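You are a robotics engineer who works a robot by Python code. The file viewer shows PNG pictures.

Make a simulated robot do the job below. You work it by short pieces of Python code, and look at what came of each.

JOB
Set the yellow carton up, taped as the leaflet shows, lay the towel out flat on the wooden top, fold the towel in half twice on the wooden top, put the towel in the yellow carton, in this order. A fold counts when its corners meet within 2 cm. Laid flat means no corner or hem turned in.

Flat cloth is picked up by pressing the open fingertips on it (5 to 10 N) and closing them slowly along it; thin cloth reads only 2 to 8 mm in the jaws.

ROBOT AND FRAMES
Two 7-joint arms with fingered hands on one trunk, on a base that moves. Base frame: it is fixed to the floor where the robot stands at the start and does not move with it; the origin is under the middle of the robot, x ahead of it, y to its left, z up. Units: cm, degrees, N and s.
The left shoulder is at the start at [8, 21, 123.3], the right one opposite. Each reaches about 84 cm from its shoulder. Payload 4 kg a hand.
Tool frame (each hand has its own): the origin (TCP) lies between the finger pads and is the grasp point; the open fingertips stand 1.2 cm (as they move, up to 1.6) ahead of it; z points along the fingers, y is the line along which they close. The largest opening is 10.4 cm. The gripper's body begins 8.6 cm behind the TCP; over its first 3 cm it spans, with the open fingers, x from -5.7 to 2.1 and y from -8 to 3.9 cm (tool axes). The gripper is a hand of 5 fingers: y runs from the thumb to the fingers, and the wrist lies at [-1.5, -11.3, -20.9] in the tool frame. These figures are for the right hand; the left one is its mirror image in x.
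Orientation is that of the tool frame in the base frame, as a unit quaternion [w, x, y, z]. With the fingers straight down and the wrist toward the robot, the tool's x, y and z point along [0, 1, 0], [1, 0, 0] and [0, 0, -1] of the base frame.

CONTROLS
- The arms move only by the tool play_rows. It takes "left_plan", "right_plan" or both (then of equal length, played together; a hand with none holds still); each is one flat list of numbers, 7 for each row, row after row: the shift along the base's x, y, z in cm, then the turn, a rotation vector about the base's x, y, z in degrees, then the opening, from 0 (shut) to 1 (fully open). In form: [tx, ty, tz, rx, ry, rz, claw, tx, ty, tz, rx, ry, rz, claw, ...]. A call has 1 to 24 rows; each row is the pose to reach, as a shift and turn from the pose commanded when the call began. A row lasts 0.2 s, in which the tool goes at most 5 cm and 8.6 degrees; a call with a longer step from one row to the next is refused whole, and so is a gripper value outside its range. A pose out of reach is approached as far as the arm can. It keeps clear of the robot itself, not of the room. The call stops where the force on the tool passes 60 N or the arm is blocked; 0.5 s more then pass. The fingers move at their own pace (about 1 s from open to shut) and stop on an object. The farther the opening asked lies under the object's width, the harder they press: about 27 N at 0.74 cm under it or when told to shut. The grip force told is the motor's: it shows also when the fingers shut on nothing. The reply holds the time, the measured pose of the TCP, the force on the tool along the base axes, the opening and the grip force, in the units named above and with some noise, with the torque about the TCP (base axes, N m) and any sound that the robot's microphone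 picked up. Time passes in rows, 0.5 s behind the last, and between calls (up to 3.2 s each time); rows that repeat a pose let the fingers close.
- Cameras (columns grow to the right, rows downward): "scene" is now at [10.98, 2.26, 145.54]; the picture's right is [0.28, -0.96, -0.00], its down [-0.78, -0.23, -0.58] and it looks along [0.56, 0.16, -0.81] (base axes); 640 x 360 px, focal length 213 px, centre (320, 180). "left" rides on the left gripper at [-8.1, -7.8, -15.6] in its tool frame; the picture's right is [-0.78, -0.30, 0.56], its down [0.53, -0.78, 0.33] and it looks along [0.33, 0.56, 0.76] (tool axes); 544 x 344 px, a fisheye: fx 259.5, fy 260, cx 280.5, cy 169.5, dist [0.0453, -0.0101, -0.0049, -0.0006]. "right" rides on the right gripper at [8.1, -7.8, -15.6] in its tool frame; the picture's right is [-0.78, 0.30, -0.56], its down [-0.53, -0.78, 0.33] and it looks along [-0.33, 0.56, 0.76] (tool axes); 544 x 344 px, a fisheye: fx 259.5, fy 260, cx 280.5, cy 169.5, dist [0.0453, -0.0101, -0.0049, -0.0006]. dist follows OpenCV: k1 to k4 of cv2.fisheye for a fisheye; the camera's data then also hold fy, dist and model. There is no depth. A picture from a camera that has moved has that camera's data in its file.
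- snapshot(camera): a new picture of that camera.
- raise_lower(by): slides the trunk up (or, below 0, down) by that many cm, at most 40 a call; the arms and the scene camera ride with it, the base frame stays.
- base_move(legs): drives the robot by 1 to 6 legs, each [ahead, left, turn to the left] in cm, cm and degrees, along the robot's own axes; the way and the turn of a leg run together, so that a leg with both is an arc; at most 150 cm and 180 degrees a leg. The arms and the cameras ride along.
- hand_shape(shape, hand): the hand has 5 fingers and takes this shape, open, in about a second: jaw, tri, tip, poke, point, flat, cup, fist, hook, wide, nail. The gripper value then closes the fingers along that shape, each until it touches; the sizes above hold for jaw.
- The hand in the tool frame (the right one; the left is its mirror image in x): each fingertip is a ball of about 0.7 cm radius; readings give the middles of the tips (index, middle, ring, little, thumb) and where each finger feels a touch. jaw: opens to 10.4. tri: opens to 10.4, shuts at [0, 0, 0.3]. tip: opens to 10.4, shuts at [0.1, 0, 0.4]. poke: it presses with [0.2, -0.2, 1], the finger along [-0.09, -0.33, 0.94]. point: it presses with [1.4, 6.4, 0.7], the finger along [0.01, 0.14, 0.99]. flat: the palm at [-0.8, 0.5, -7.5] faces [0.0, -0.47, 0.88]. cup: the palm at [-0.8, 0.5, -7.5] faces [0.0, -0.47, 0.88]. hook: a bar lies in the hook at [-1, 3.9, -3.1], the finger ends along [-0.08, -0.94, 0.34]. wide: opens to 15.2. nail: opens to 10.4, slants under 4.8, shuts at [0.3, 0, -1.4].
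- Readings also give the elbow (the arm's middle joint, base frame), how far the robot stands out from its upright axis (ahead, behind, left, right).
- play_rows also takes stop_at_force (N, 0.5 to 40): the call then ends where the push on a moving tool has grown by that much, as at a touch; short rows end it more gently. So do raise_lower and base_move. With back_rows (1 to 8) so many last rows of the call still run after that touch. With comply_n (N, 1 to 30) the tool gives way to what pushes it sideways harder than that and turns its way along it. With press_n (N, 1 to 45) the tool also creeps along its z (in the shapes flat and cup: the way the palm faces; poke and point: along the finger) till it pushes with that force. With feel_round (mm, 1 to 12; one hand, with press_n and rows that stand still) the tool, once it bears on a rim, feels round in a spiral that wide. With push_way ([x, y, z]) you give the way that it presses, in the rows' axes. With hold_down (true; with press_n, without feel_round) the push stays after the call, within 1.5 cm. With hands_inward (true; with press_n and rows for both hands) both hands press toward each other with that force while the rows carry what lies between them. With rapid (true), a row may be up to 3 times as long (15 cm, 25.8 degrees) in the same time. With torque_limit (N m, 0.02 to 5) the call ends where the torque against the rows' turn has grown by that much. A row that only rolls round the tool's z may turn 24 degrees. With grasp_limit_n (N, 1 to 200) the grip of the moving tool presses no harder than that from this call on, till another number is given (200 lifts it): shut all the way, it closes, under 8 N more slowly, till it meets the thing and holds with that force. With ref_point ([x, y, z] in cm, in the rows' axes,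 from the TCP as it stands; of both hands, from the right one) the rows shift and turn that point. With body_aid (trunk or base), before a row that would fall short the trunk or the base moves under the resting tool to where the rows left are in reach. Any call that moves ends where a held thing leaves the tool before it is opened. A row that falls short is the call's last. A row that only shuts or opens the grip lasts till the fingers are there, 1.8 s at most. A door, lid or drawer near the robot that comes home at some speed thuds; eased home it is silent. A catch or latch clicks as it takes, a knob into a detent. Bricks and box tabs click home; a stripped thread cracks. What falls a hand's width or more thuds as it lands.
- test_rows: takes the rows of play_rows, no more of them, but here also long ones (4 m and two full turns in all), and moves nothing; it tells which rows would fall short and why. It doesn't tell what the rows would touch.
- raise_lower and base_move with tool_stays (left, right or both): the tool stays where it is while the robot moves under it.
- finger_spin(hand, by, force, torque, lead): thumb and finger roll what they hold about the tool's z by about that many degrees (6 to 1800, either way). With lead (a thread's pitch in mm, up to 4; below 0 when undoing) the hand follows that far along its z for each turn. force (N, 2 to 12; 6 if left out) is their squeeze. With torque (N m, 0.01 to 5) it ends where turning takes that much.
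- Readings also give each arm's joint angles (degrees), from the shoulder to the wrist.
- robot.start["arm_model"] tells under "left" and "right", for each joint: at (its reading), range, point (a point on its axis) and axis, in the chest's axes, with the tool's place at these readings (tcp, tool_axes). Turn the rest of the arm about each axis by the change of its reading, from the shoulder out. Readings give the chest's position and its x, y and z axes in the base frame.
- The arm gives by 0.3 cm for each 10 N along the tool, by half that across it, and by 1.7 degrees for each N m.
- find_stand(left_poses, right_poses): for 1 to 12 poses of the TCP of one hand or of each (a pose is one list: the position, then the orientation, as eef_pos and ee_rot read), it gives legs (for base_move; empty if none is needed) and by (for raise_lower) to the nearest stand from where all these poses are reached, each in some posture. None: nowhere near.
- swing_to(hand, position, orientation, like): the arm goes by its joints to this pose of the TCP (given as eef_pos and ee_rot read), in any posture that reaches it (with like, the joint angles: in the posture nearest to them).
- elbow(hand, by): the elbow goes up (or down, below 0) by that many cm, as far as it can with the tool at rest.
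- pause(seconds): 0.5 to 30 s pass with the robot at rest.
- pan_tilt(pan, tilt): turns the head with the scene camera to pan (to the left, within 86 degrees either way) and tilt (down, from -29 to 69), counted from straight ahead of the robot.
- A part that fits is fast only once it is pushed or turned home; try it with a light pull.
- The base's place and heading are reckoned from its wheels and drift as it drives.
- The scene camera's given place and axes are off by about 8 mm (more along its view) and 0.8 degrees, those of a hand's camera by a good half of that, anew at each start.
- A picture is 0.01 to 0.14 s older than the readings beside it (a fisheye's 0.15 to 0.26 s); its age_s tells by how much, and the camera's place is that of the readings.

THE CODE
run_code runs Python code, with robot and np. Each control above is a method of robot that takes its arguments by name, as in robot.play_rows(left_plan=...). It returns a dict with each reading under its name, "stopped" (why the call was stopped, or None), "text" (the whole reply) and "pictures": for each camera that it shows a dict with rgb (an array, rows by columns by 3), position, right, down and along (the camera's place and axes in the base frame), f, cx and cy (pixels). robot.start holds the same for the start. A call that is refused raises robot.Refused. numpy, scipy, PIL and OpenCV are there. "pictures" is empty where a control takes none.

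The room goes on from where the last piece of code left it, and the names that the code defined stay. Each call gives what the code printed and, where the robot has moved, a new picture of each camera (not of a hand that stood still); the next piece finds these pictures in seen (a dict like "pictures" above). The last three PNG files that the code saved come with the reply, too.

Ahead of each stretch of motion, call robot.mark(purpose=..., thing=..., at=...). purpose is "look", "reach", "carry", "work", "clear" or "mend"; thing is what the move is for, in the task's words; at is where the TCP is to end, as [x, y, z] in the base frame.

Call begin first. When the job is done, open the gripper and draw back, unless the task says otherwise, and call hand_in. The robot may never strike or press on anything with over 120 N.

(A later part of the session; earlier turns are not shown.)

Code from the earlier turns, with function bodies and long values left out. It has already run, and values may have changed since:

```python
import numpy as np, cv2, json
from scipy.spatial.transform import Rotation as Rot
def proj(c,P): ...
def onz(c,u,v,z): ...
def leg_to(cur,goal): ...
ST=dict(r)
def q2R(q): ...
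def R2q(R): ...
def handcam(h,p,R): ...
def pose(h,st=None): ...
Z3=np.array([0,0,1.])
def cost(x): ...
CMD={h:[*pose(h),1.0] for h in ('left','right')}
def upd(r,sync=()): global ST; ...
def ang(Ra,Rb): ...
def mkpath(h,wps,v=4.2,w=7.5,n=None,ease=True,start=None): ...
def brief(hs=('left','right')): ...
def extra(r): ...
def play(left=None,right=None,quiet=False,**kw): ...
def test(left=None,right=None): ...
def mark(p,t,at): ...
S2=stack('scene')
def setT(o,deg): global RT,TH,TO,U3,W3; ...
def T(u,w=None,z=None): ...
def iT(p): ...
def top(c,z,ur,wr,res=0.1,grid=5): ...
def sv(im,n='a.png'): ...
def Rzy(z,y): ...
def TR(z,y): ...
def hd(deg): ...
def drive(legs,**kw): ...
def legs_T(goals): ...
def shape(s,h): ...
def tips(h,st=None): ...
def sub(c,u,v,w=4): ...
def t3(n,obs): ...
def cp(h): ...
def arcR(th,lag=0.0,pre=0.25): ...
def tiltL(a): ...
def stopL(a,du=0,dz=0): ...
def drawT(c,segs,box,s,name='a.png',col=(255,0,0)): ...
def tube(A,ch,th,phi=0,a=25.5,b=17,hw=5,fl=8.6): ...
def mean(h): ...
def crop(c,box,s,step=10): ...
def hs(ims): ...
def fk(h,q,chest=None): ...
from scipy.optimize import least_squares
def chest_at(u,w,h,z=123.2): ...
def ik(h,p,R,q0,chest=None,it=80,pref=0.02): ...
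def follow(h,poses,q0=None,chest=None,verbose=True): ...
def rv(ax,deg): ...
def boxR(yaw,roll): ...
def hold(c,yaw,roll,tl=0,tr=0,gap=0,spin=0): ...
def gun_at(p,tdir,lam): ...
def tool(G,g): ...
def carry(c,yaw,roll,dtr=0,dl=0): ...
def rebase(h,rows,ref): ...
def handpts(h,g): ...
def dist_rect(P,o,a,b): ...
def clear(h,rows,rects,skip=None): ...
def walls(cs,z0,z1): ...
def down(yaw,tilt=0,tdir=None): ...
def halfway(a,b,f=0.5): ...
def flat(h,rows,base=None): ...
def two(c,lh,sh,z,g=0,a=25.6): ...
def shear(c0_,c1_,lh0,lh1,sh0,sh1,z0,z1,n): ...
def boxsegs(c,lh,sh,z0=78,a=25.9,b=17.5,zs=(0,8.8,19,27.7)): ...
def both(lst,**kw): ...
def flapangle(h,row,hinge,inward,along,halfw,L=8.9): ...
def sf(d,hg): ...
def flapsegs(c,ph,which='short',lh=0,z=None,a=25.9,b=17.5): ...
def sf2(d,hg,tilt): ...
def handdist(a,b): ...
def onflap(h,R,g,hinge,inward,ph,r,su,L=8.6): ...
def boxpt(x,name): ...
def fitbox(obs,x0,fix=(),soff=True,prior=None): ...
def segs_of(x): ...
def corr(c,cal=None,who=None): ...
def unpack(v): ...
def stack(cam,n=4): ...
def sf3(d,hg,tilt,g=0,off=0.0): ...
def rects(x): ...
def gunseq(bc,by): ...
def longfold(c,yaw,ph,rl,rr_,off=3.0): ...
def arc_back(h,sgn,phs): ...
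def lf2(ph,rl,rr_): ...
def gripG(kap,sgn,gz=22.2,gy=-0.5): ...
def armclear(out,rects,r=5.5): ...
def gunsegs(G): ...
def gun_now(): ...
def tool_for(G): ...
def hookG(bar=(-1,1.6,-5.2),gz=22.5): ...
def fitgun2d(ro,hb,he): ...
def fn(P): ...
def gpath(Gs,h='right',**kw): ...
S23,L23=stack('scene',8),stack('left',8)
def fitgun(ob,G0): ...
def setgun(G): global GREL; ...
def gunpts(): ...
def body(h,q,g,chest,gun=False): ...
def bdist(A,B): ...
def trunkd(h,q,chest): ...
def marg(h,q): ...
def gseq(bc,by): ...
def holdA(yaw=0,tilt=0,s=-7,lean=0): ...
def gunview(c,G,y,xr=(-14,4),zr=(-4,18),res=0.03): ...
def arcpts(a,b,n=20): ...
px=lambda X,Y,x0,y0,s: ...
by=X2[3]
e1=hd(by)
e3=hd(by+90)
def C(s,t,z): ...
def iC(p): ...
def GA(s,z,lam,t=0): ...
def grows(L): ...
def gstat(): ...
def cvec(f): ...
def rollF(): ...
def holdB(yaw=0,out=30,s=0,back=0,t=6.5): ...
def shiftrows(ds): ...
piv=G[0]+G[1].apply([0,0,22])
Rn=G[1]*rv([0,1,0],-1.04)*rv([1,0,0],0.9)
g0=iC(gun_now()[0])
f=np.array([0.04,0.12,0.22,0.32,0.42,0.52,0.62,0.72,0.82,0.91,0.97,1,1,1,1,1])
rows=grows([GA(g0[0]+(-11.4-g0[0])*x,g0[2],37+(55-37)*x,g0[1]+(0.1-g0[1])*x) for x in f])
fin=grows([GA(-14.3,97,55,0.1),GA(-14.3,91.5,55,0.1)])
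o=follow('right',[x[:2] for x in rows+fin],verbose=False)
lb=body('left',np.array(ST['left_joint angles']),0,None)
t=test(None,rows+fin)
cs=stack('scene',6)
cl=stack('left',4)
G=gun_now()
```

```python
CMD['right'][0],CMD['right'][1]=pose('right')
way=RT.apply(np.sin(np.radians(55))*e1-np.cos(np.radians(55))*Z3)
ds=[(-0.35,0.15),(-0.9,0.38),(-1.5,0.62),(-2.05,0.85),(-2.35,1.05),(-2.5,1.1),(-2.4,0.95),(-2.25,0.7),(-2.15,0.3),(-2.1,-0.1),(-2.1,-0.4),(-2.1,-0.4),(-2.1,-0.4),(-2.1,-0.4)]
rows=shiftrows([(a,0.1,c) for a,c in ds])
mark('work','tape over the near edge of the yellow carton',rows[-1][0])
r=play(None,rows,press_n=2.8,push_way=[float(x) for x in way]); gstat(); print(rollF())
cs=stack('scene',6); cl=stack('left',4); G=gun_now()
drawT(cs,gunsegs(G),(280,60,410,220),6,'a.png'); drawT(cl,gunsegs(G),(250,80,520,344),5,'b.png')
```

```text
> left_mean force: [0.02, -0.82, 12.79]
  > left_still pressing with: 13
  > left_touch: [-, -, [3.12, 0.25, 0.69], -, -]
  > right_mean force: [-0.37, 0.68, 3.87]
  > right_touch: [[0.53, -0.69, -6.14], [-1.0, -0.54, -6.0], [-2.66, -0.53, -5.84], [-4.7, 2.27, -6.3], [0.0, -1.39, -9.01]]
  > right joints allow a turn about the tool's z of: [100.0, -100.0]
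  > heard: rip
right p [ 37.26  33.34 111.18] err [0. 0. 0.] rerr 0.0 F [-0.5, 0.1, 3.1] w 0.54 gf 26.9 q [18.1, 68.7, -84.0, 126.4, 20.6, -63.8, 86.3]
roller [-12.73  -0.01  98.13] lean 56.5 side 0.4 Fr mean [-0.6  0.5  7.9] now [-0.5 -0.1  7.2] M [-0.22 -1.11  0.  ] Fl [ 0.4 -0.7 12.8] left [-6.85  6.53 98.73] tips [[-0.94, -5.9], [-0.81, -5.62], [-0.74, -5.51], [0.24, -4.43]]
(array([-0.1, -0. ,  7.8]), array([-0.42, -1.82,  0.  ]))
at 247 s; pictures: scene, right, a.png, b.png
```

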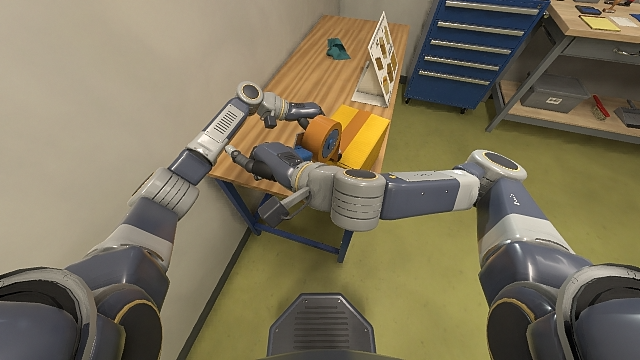

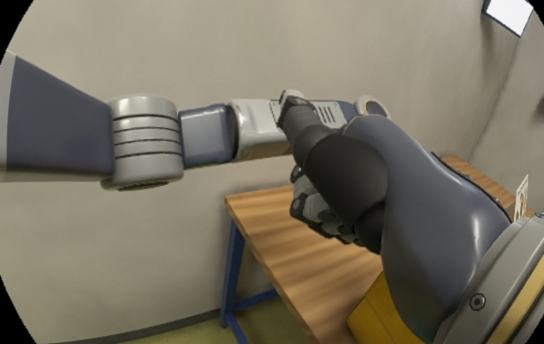

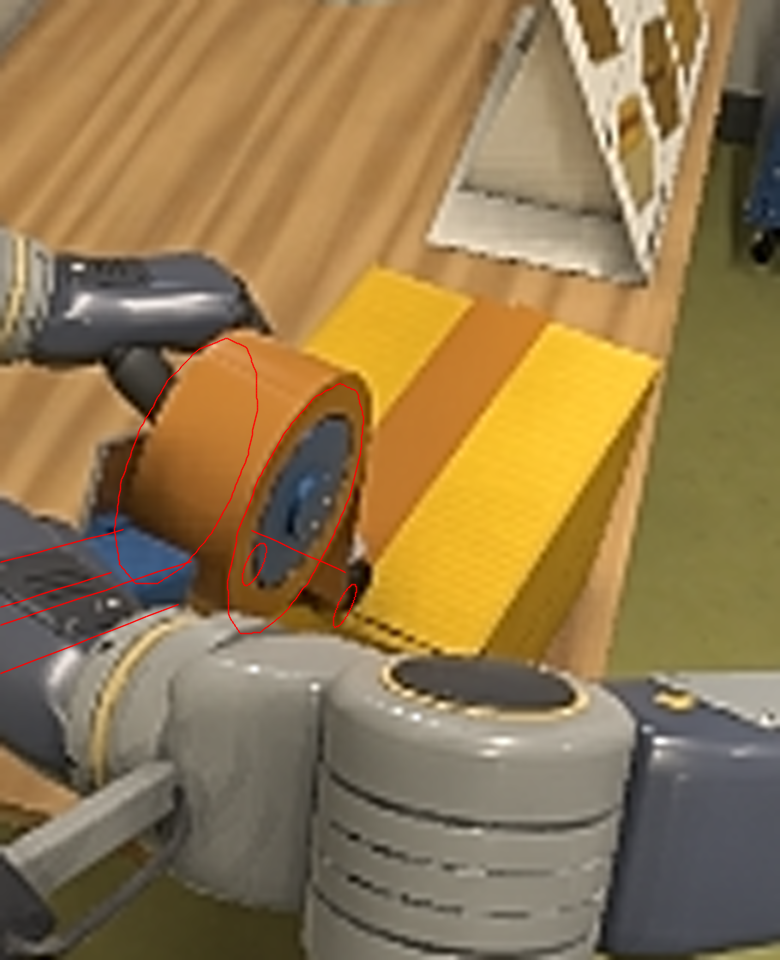

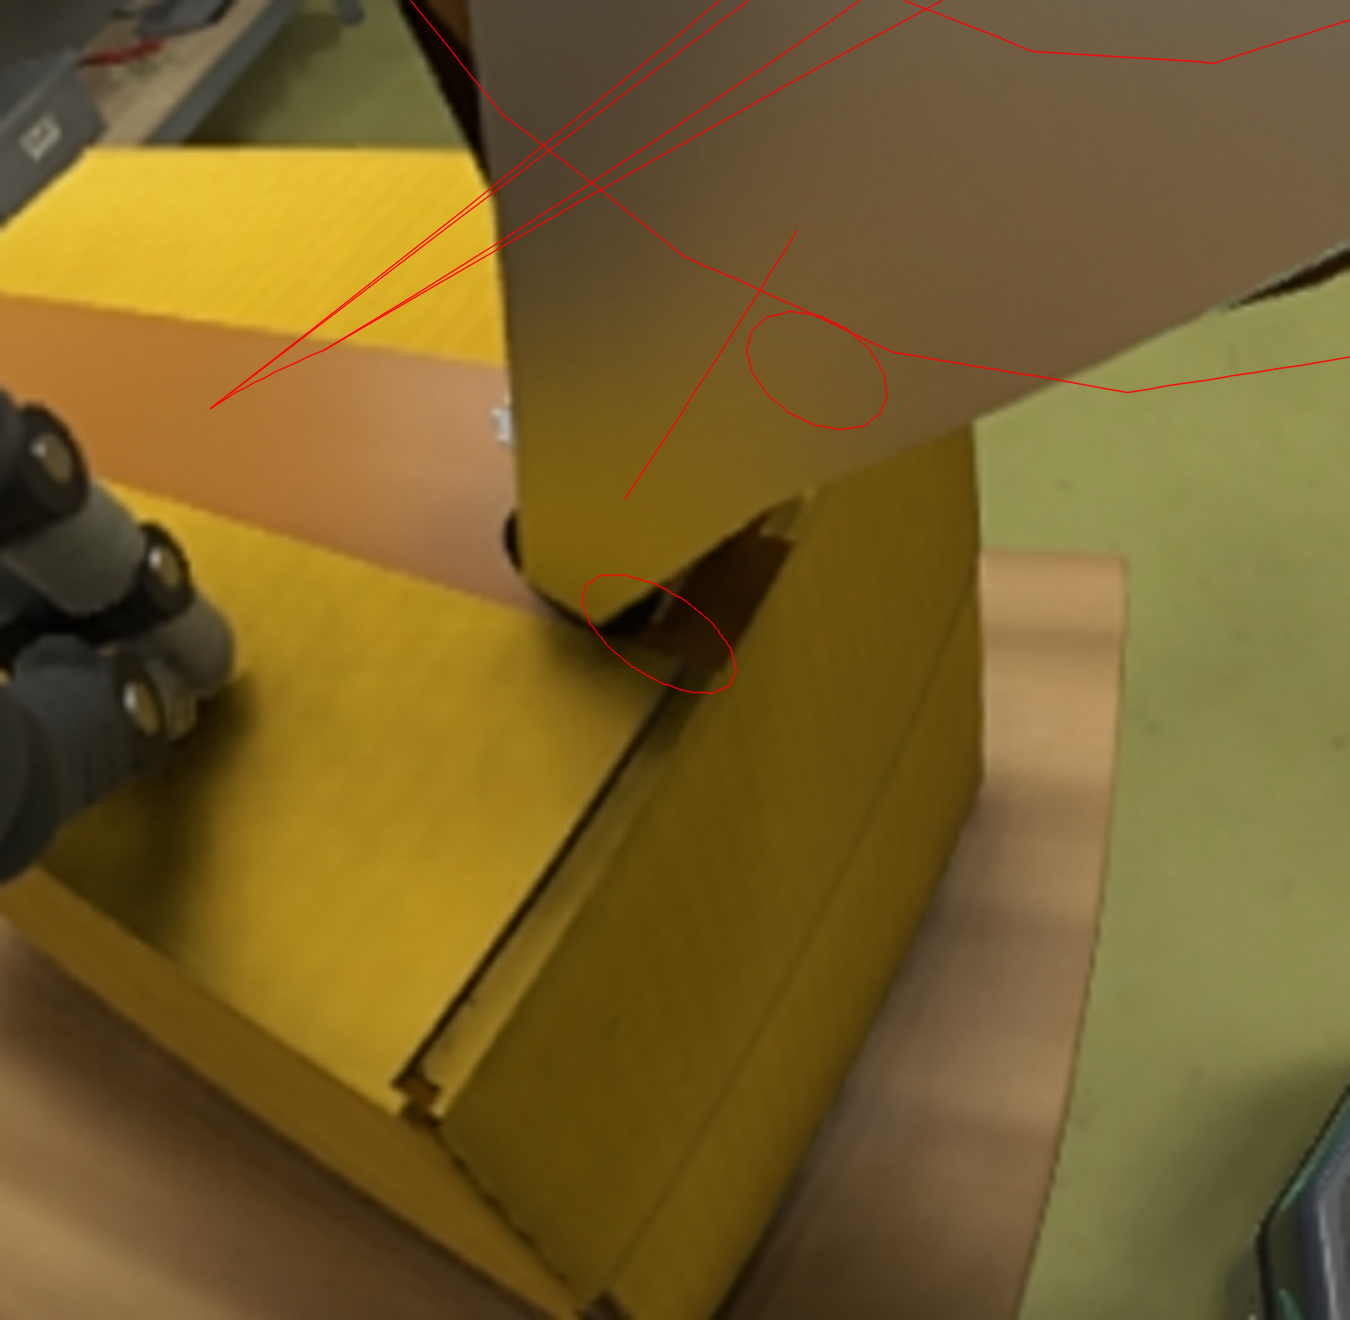

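```python
CMD['right'][0],CMD['right'][1]=pose('right')
ds=[(-0.3,0.35),(-0.7,0.8),(-1.1,1.25),(-1.45,1.45),(-1.6,1.3),(-1.5,0.9),(-1.3,0.45),(-1.05,0),(-0.9,-0.4),(-0.9,-0.4),(-0.9,-0.4)]
rows=shiftrows([(a,0.0,c) for a,c in ds])
mark('work','tape over the near edge of the yellow carton',rows[-1][0])
r=play(None,rows); gstat(); print(rollF())
cs=stack('scene',6); cl=stack('left',4); G=gun_now()
drawT(cs,gunsegs(G),(280,60,410,220),6,'a.png'); drawT(cl,gunsegs(G)[:16],(250,80,520,344),5,'b.png')
```

```text
> left_mean force: [-0.74, -0.52, 13.12]
  > left_still pressing with: 13
  > left_touch: [-, -, [3.04, 0.13, 0.69], -, -]
  > right_mean force: [-0.37, -0.23, -4.12]
  > right_touch: [[0.64, -0.53, -6.46], [-1.07, -0.55, -5.87], [-2.71, -0.71, -5.8], [-4.51, 0.62, -4.46], [-0.01, -1.51, -8.95]]
  > right joints allow a turn about the tool's z of: [90.0, -120.0]
right p [ 36.38  33.98 110.6 ] err [-0.06  0.27 -0.18] rerr 2.3 F [-0.4, 0.1, -4.0] w 0.5 gf 26.5 q [17.1, 65.8, -84.5, 126.5, 18.4, -64.1, 87.4]
roller [-14.34   0.33  96.57] lean 54.2 side 0.1 Fr mean [-0.2 -0.4 -0.1] now [-0.4 -0.1  0. ] M [ 0.24  0.8  -0.04] Fl [-0.5 -0.8 13.1] left [-6.85  6.55 98.74] tips [[-0.96, -5.96], [-0.81, -5.76], [-0.91, -5.45], [-0.09, -4.47]]
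(array([-0.5,  0. , -0.2]), array([ 0.05,  0.1 , -0.04]))
at 252 s; pictures: scene, right, a.png, b.png
```

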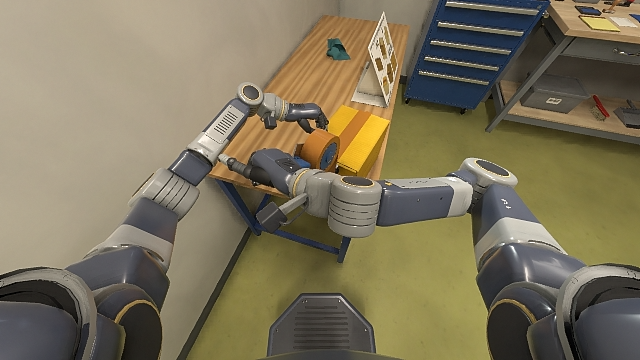

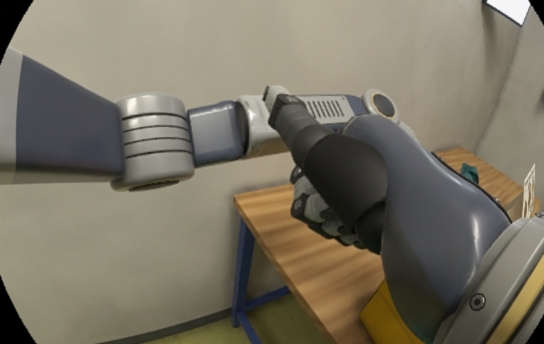

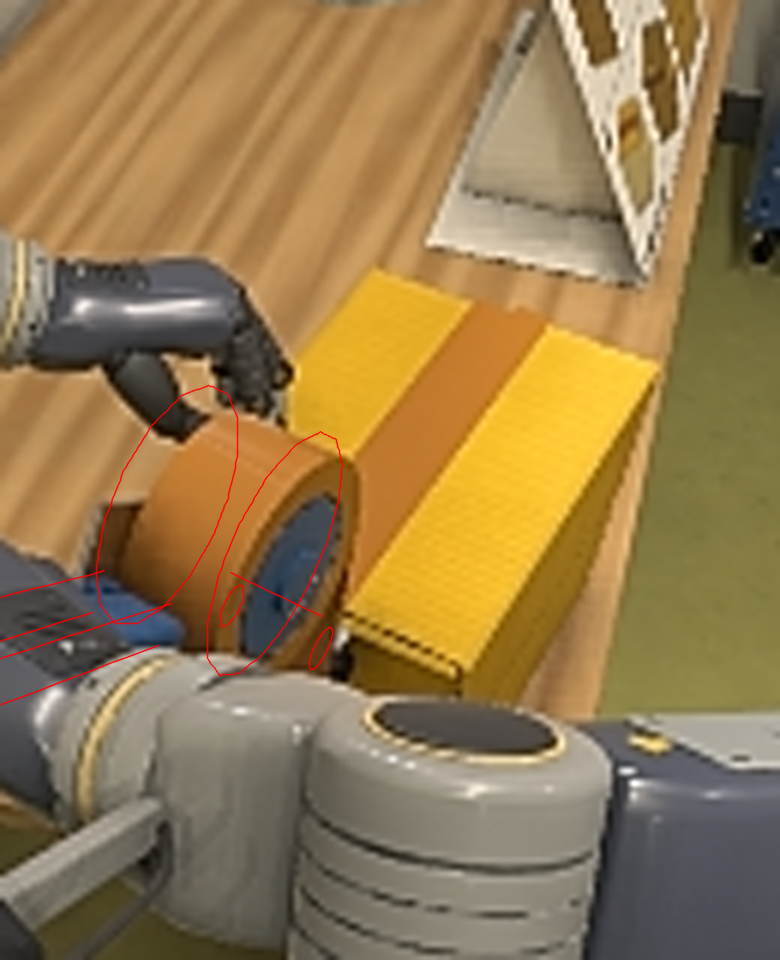

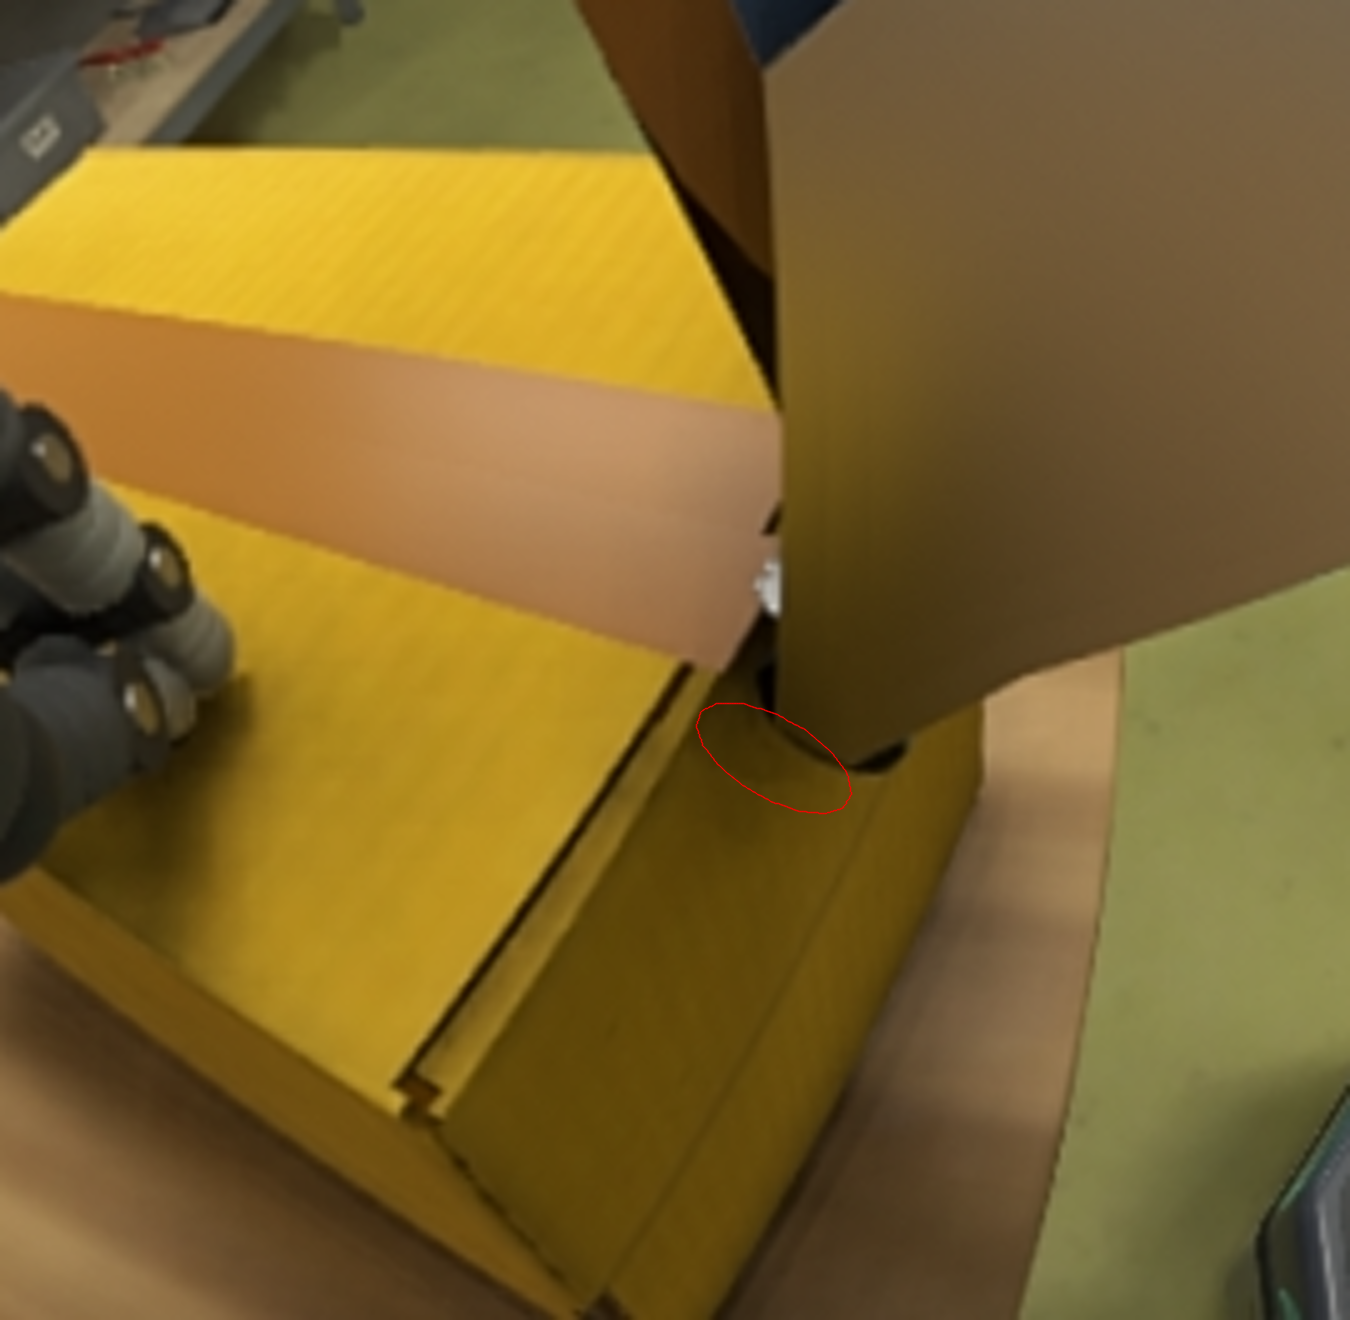

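```python
def fitgun2(ob,G0,wp=3.0):
    piv=np.array([-3.9,0,24.]); P0=G0[0]+G0[1].apply(piv)
    def mk(v): 
        R=G0[1]*Rot.from_rotvec(np.radians(v[3:])); return P0+G0[1].apply(v[:3])-R.apply(piv),R
    def res(v):
        G=mk(v); return np.concatenate([(proj(c,T(G[0]+G[1].apply(p)))-uv)*w for c,p,uv,w in ob]+[v[:3]*wp,v[3:]*0.05])
    s=least_squares(res,np.zeros(6),loss='soft_l1'); print('delta',s.x.round(2),'res',s.fun[:-6].reshape(-1,2).round(1).tolist()); return mk(s.x)
ob=[(cl,(0,-2.6,0),px(833,715,250,80,5),0.5),(cs,(0,2.6,0),px(345,660,280,60,6),0.7),(cs,(-6.26,2.6,10),px(290,580,280,60,6),1.0)]
Gn=fitgun2(ob,gun_now()); print(iC(Gn[0]),np.array([Gn[1].as_matrix().T@v for v in(e1,e3,Z3)]).T.round(2))
drawT(cs,gunsegs(Gn),(280,100,380,200),10,'a.png'); drawT(cl,gunsegs(Gn)[:16],(250,80,520,344),4,'b.png')
print(ST['right_fingertips'])
```

```text
delta [ 0.13  0.05 -0.06  3.05 -1.07 -1.2 ] res [[-0.0, -0.2], [-1.0, 1.3], [0.1, -0.7]]
[-14.73  -0.91  96.12] [[-0.6   0.02 -0.8 ]
 [-0.06 -1.    0.02]
 [-0.8   0.05  0.6 ]]
[[0.75, -0.96, -5.96], [-0.94, -0.81, -5.76], [-2.7, -0.91, -5.45], [-4.42, -0.09, -4.47], [4.85, 4.85, -4.19]]
at 252 s; pictures: a.png, b.png
```

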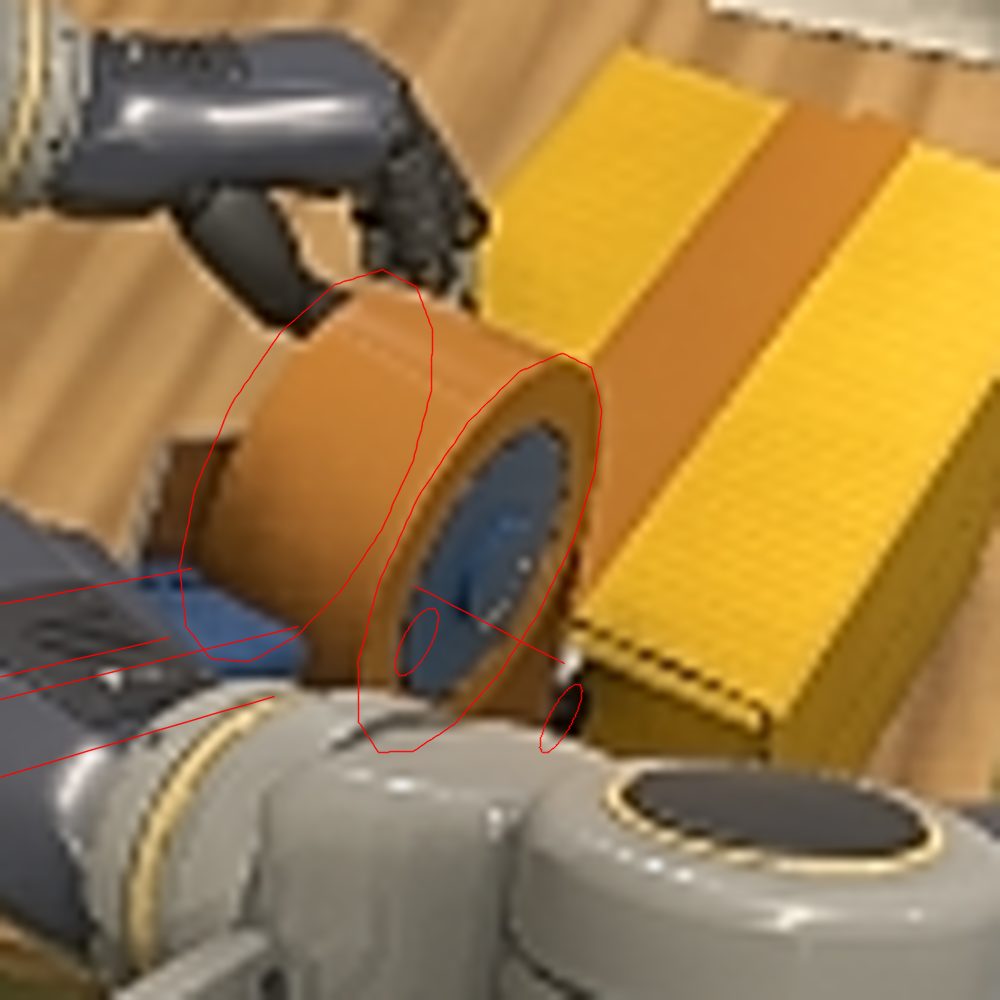

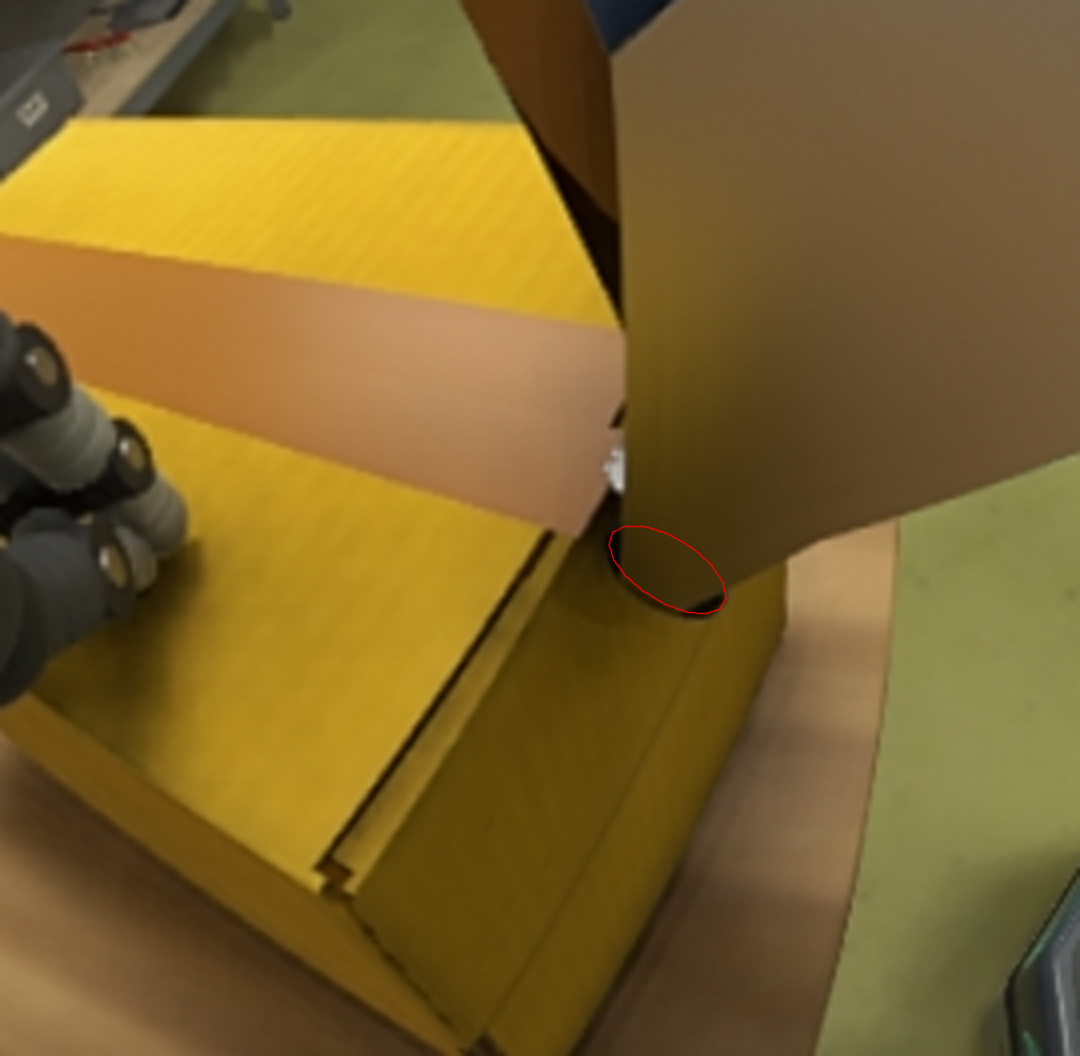

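```python
setgun(Gn); CMD['right'][0],CMD['right'][1]=pose('right')
n1=hd(by+2.2)
def GW(s,z,lam,t=0.1): return gun_at(C(s,t,z),-n1,lam)
r=play(None,gpath([GW(-14.75,96.6,56),GW(-14.2,96.6,56)],v=0.5,w=2),quiet=True); gstat(); print(rollF())
CMD['right'][0],CMD['right'][1]=pose('right')
rows=shiftrows([(a,0,c) for a,c in((0.2,0),(0.3,0),(0.3,0),(0.3,0),(0.3,-0.3),(0.3,-0.8),(0.3,-1.4),(0.3,-2.0),(0.3,-2.6),(0.3,-3.2),(0.3,-3.8),(0.3,-4.3),(0.3,-4.6),(0.3,-4.6),(0.3,-4.6))])
mark('work','tape down the near end wall of the yellow carton',rows[-1][0])
r=play(None,rows,press_n=4,push_way=[float(x) for x in RT.apply(n1)]); gstat(); print(rollF())
cs=stack('scene',6); cl=stack('left',4); G=gun_now()
drawT(cs,gunsegs(G),(280,100,380,220),8,'a.png'); drawT(cl,gunsegs(G)[:16],(250,80,520,344),5,'b.png')
```

```text
> left_still pressing with: 13
  > left_touch: [-, -, [3.11, 0.15, 0.72], -, -]
  > right_touch: [[0.67, -0.59, -6.42], [-1.14, -0.5, -6.02], [-2.69, -0.72, -5.84], [-4.47, 0.56, -4.57], [-0.02, -1.51, -9.05]]
  > right joints allow a turn about the tool's z of: [100.0, -120.0]
roller [-14.31   0.    96.6 ] lean 55.8 side -1.8 Fr mean [-0.2 -0.4 -0.1] now [-2.   0.3  0.4] M [ 0.19  1.03 -0.04] Fl [-0.5 -0.8 13.1] left [-6.94  6.52 98.66] tips [[-0.96, -5.96], [-0.81, -5.76], [-0.94, -5.49], [-0.15, -4.49]]
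(array([-2.3,  0.2, -0. ]), array([ 0.03,  0.31, -0.04]))
  > left_mean force: [0.33, -0.7, 12.44]
  > left_still pressing with: 13
  > left_touch: [-, -, [3.14, 0.18, 0.68], -, -]
  > right_mean force: [-3.31, 1.38, -3.93]
  > right_touch: [[0.52, -0.62, -6.45], [-1.07, -0.64, -6.02], [-2.62, -0.67, -5.76], [-4.34, 0.39, -4.52], [-0.05, -1.49, -8.98]]
  > right joints allow a turn about the tool's z of: [100.0, -180.0]
right p [ 35.6   32.74 105.43] err [0. 0. 0.] rerr 0.0 F [-2.8, 1.6, -3.1] w 0.51 gf 27.5 q [27.5, 57.7, -97.7, 126.0, 8.9, -50.5, 82.0]
roller [-13.89   0.    91.84] lean 55.6 side -1.7 Fr mean [-3.6 -0.1  0.1] now [-3.2  0.3  0.9] M [ 0.15  1.15 -0.18] Fl [ 0.6 -0.5 12.4] left [-6.95  6.53 98.66] tips [[-0.96, -6.12], [-0.81, -5.76], [-1.06, -5.49], [-0.43, -4.5]]
(array([-3.7, -0.1,  0.3]), array([-0.01,  0.43, -0.18]))
at 260 s; pictures: scene, right, a.png, b.png
```

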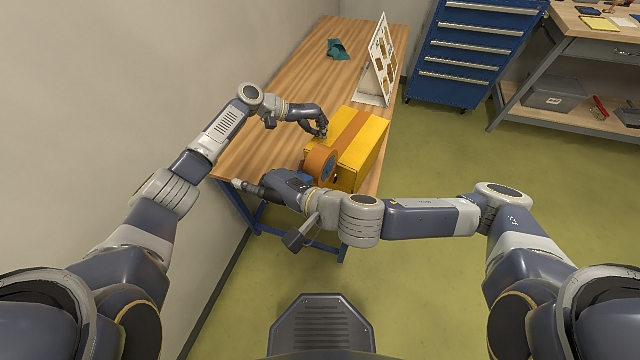

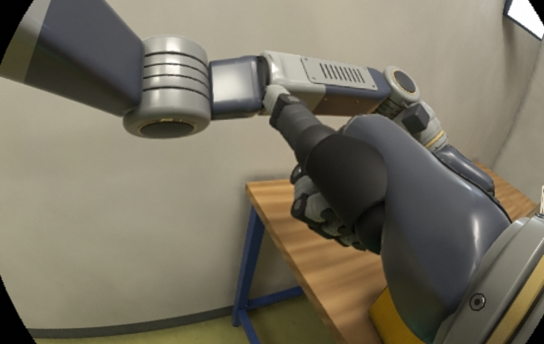

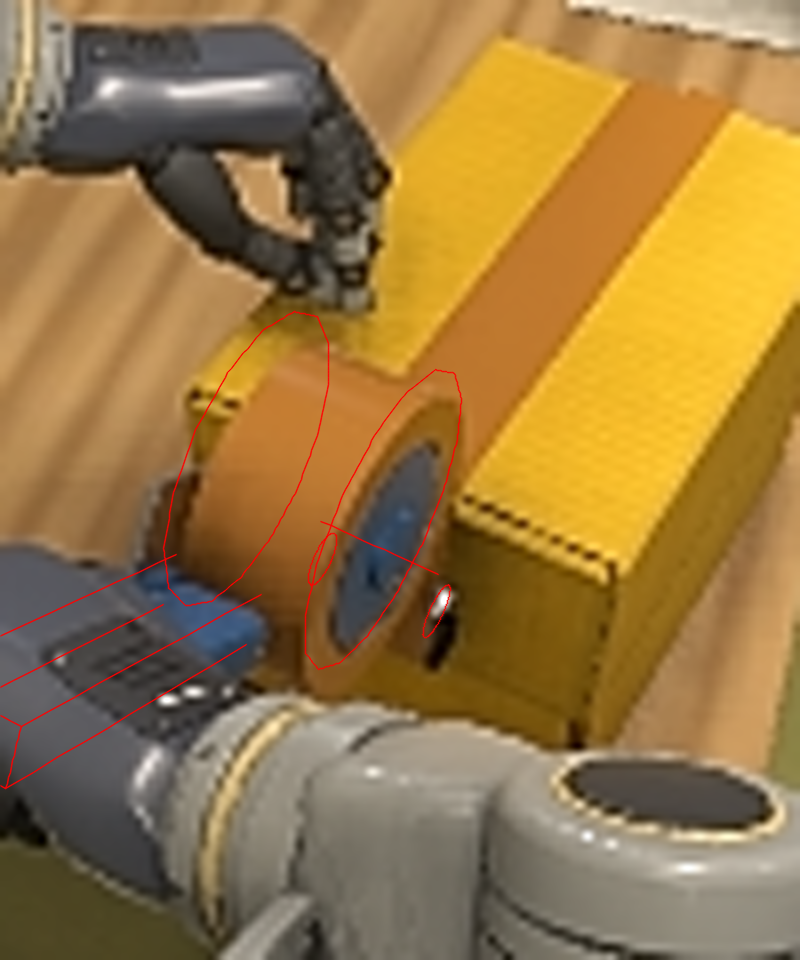

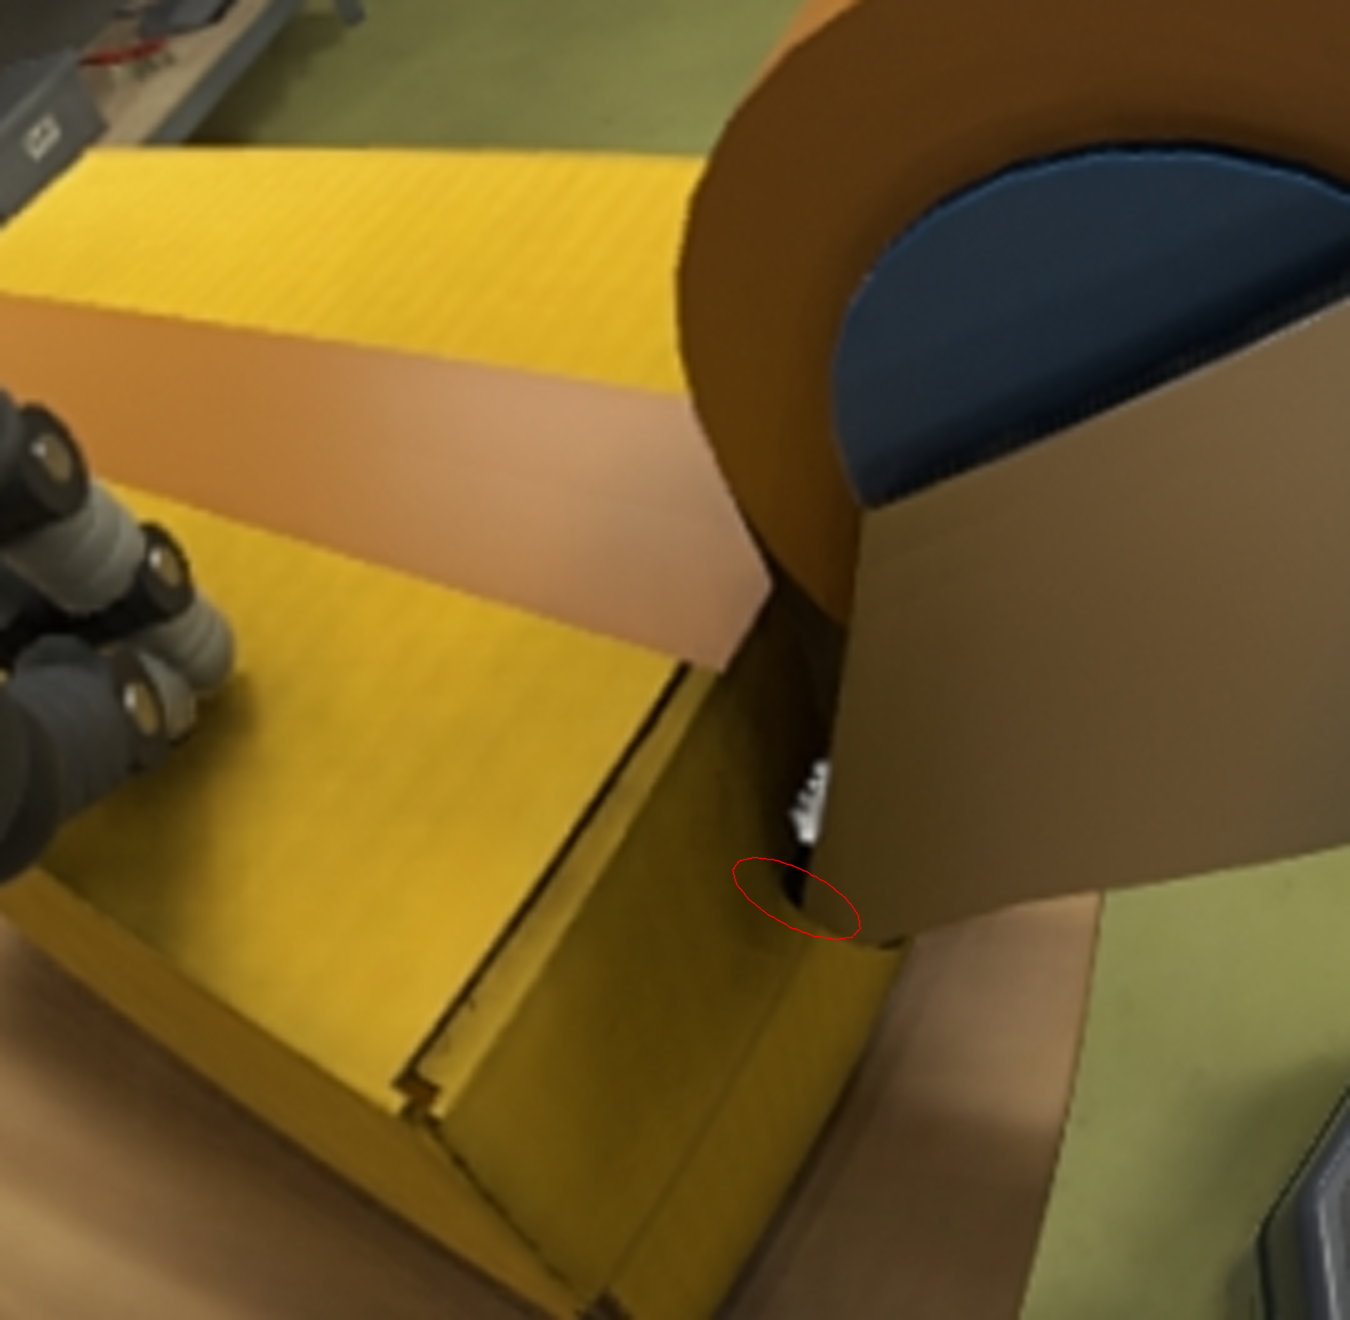

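```python
cl=stack('left',12); cs=stack('scene',12)
def bright(c,g=0.55):
    d=dict(c); d['rgb']=(255*(c['rgb']/255.)**g).astype(np.uint8); return d
def hue(c):
    d=dict(c); x=cv2.GaussianBlur(c['rgb'].astype(float),(0,0),0.6)+3; q=np.clip((x[...,1]/x[...,0]-0.45)/0.5,0,1); d['rgb']=cv2.applyColorMap((q*255).astype(np.uint8),cv2.COLORMAP_VIRIDIS)[...,::-1].copy(); return d
sv(hs([crop(bright(cl),(370,170,450,290),10),crop(hue(cl),(370,170,450,290),10)]),'a.png')
sv(hs([crop(bright(cs),(315,145,365,195),16),crop(hue(cs),(315,145,365,195),16)]),'b.png')
sv(crop(S2 if False else S23,(425,110,600,205),10),'c.png')
```

```text
at 266 s; pictures: a.png, b.png, c.png
```

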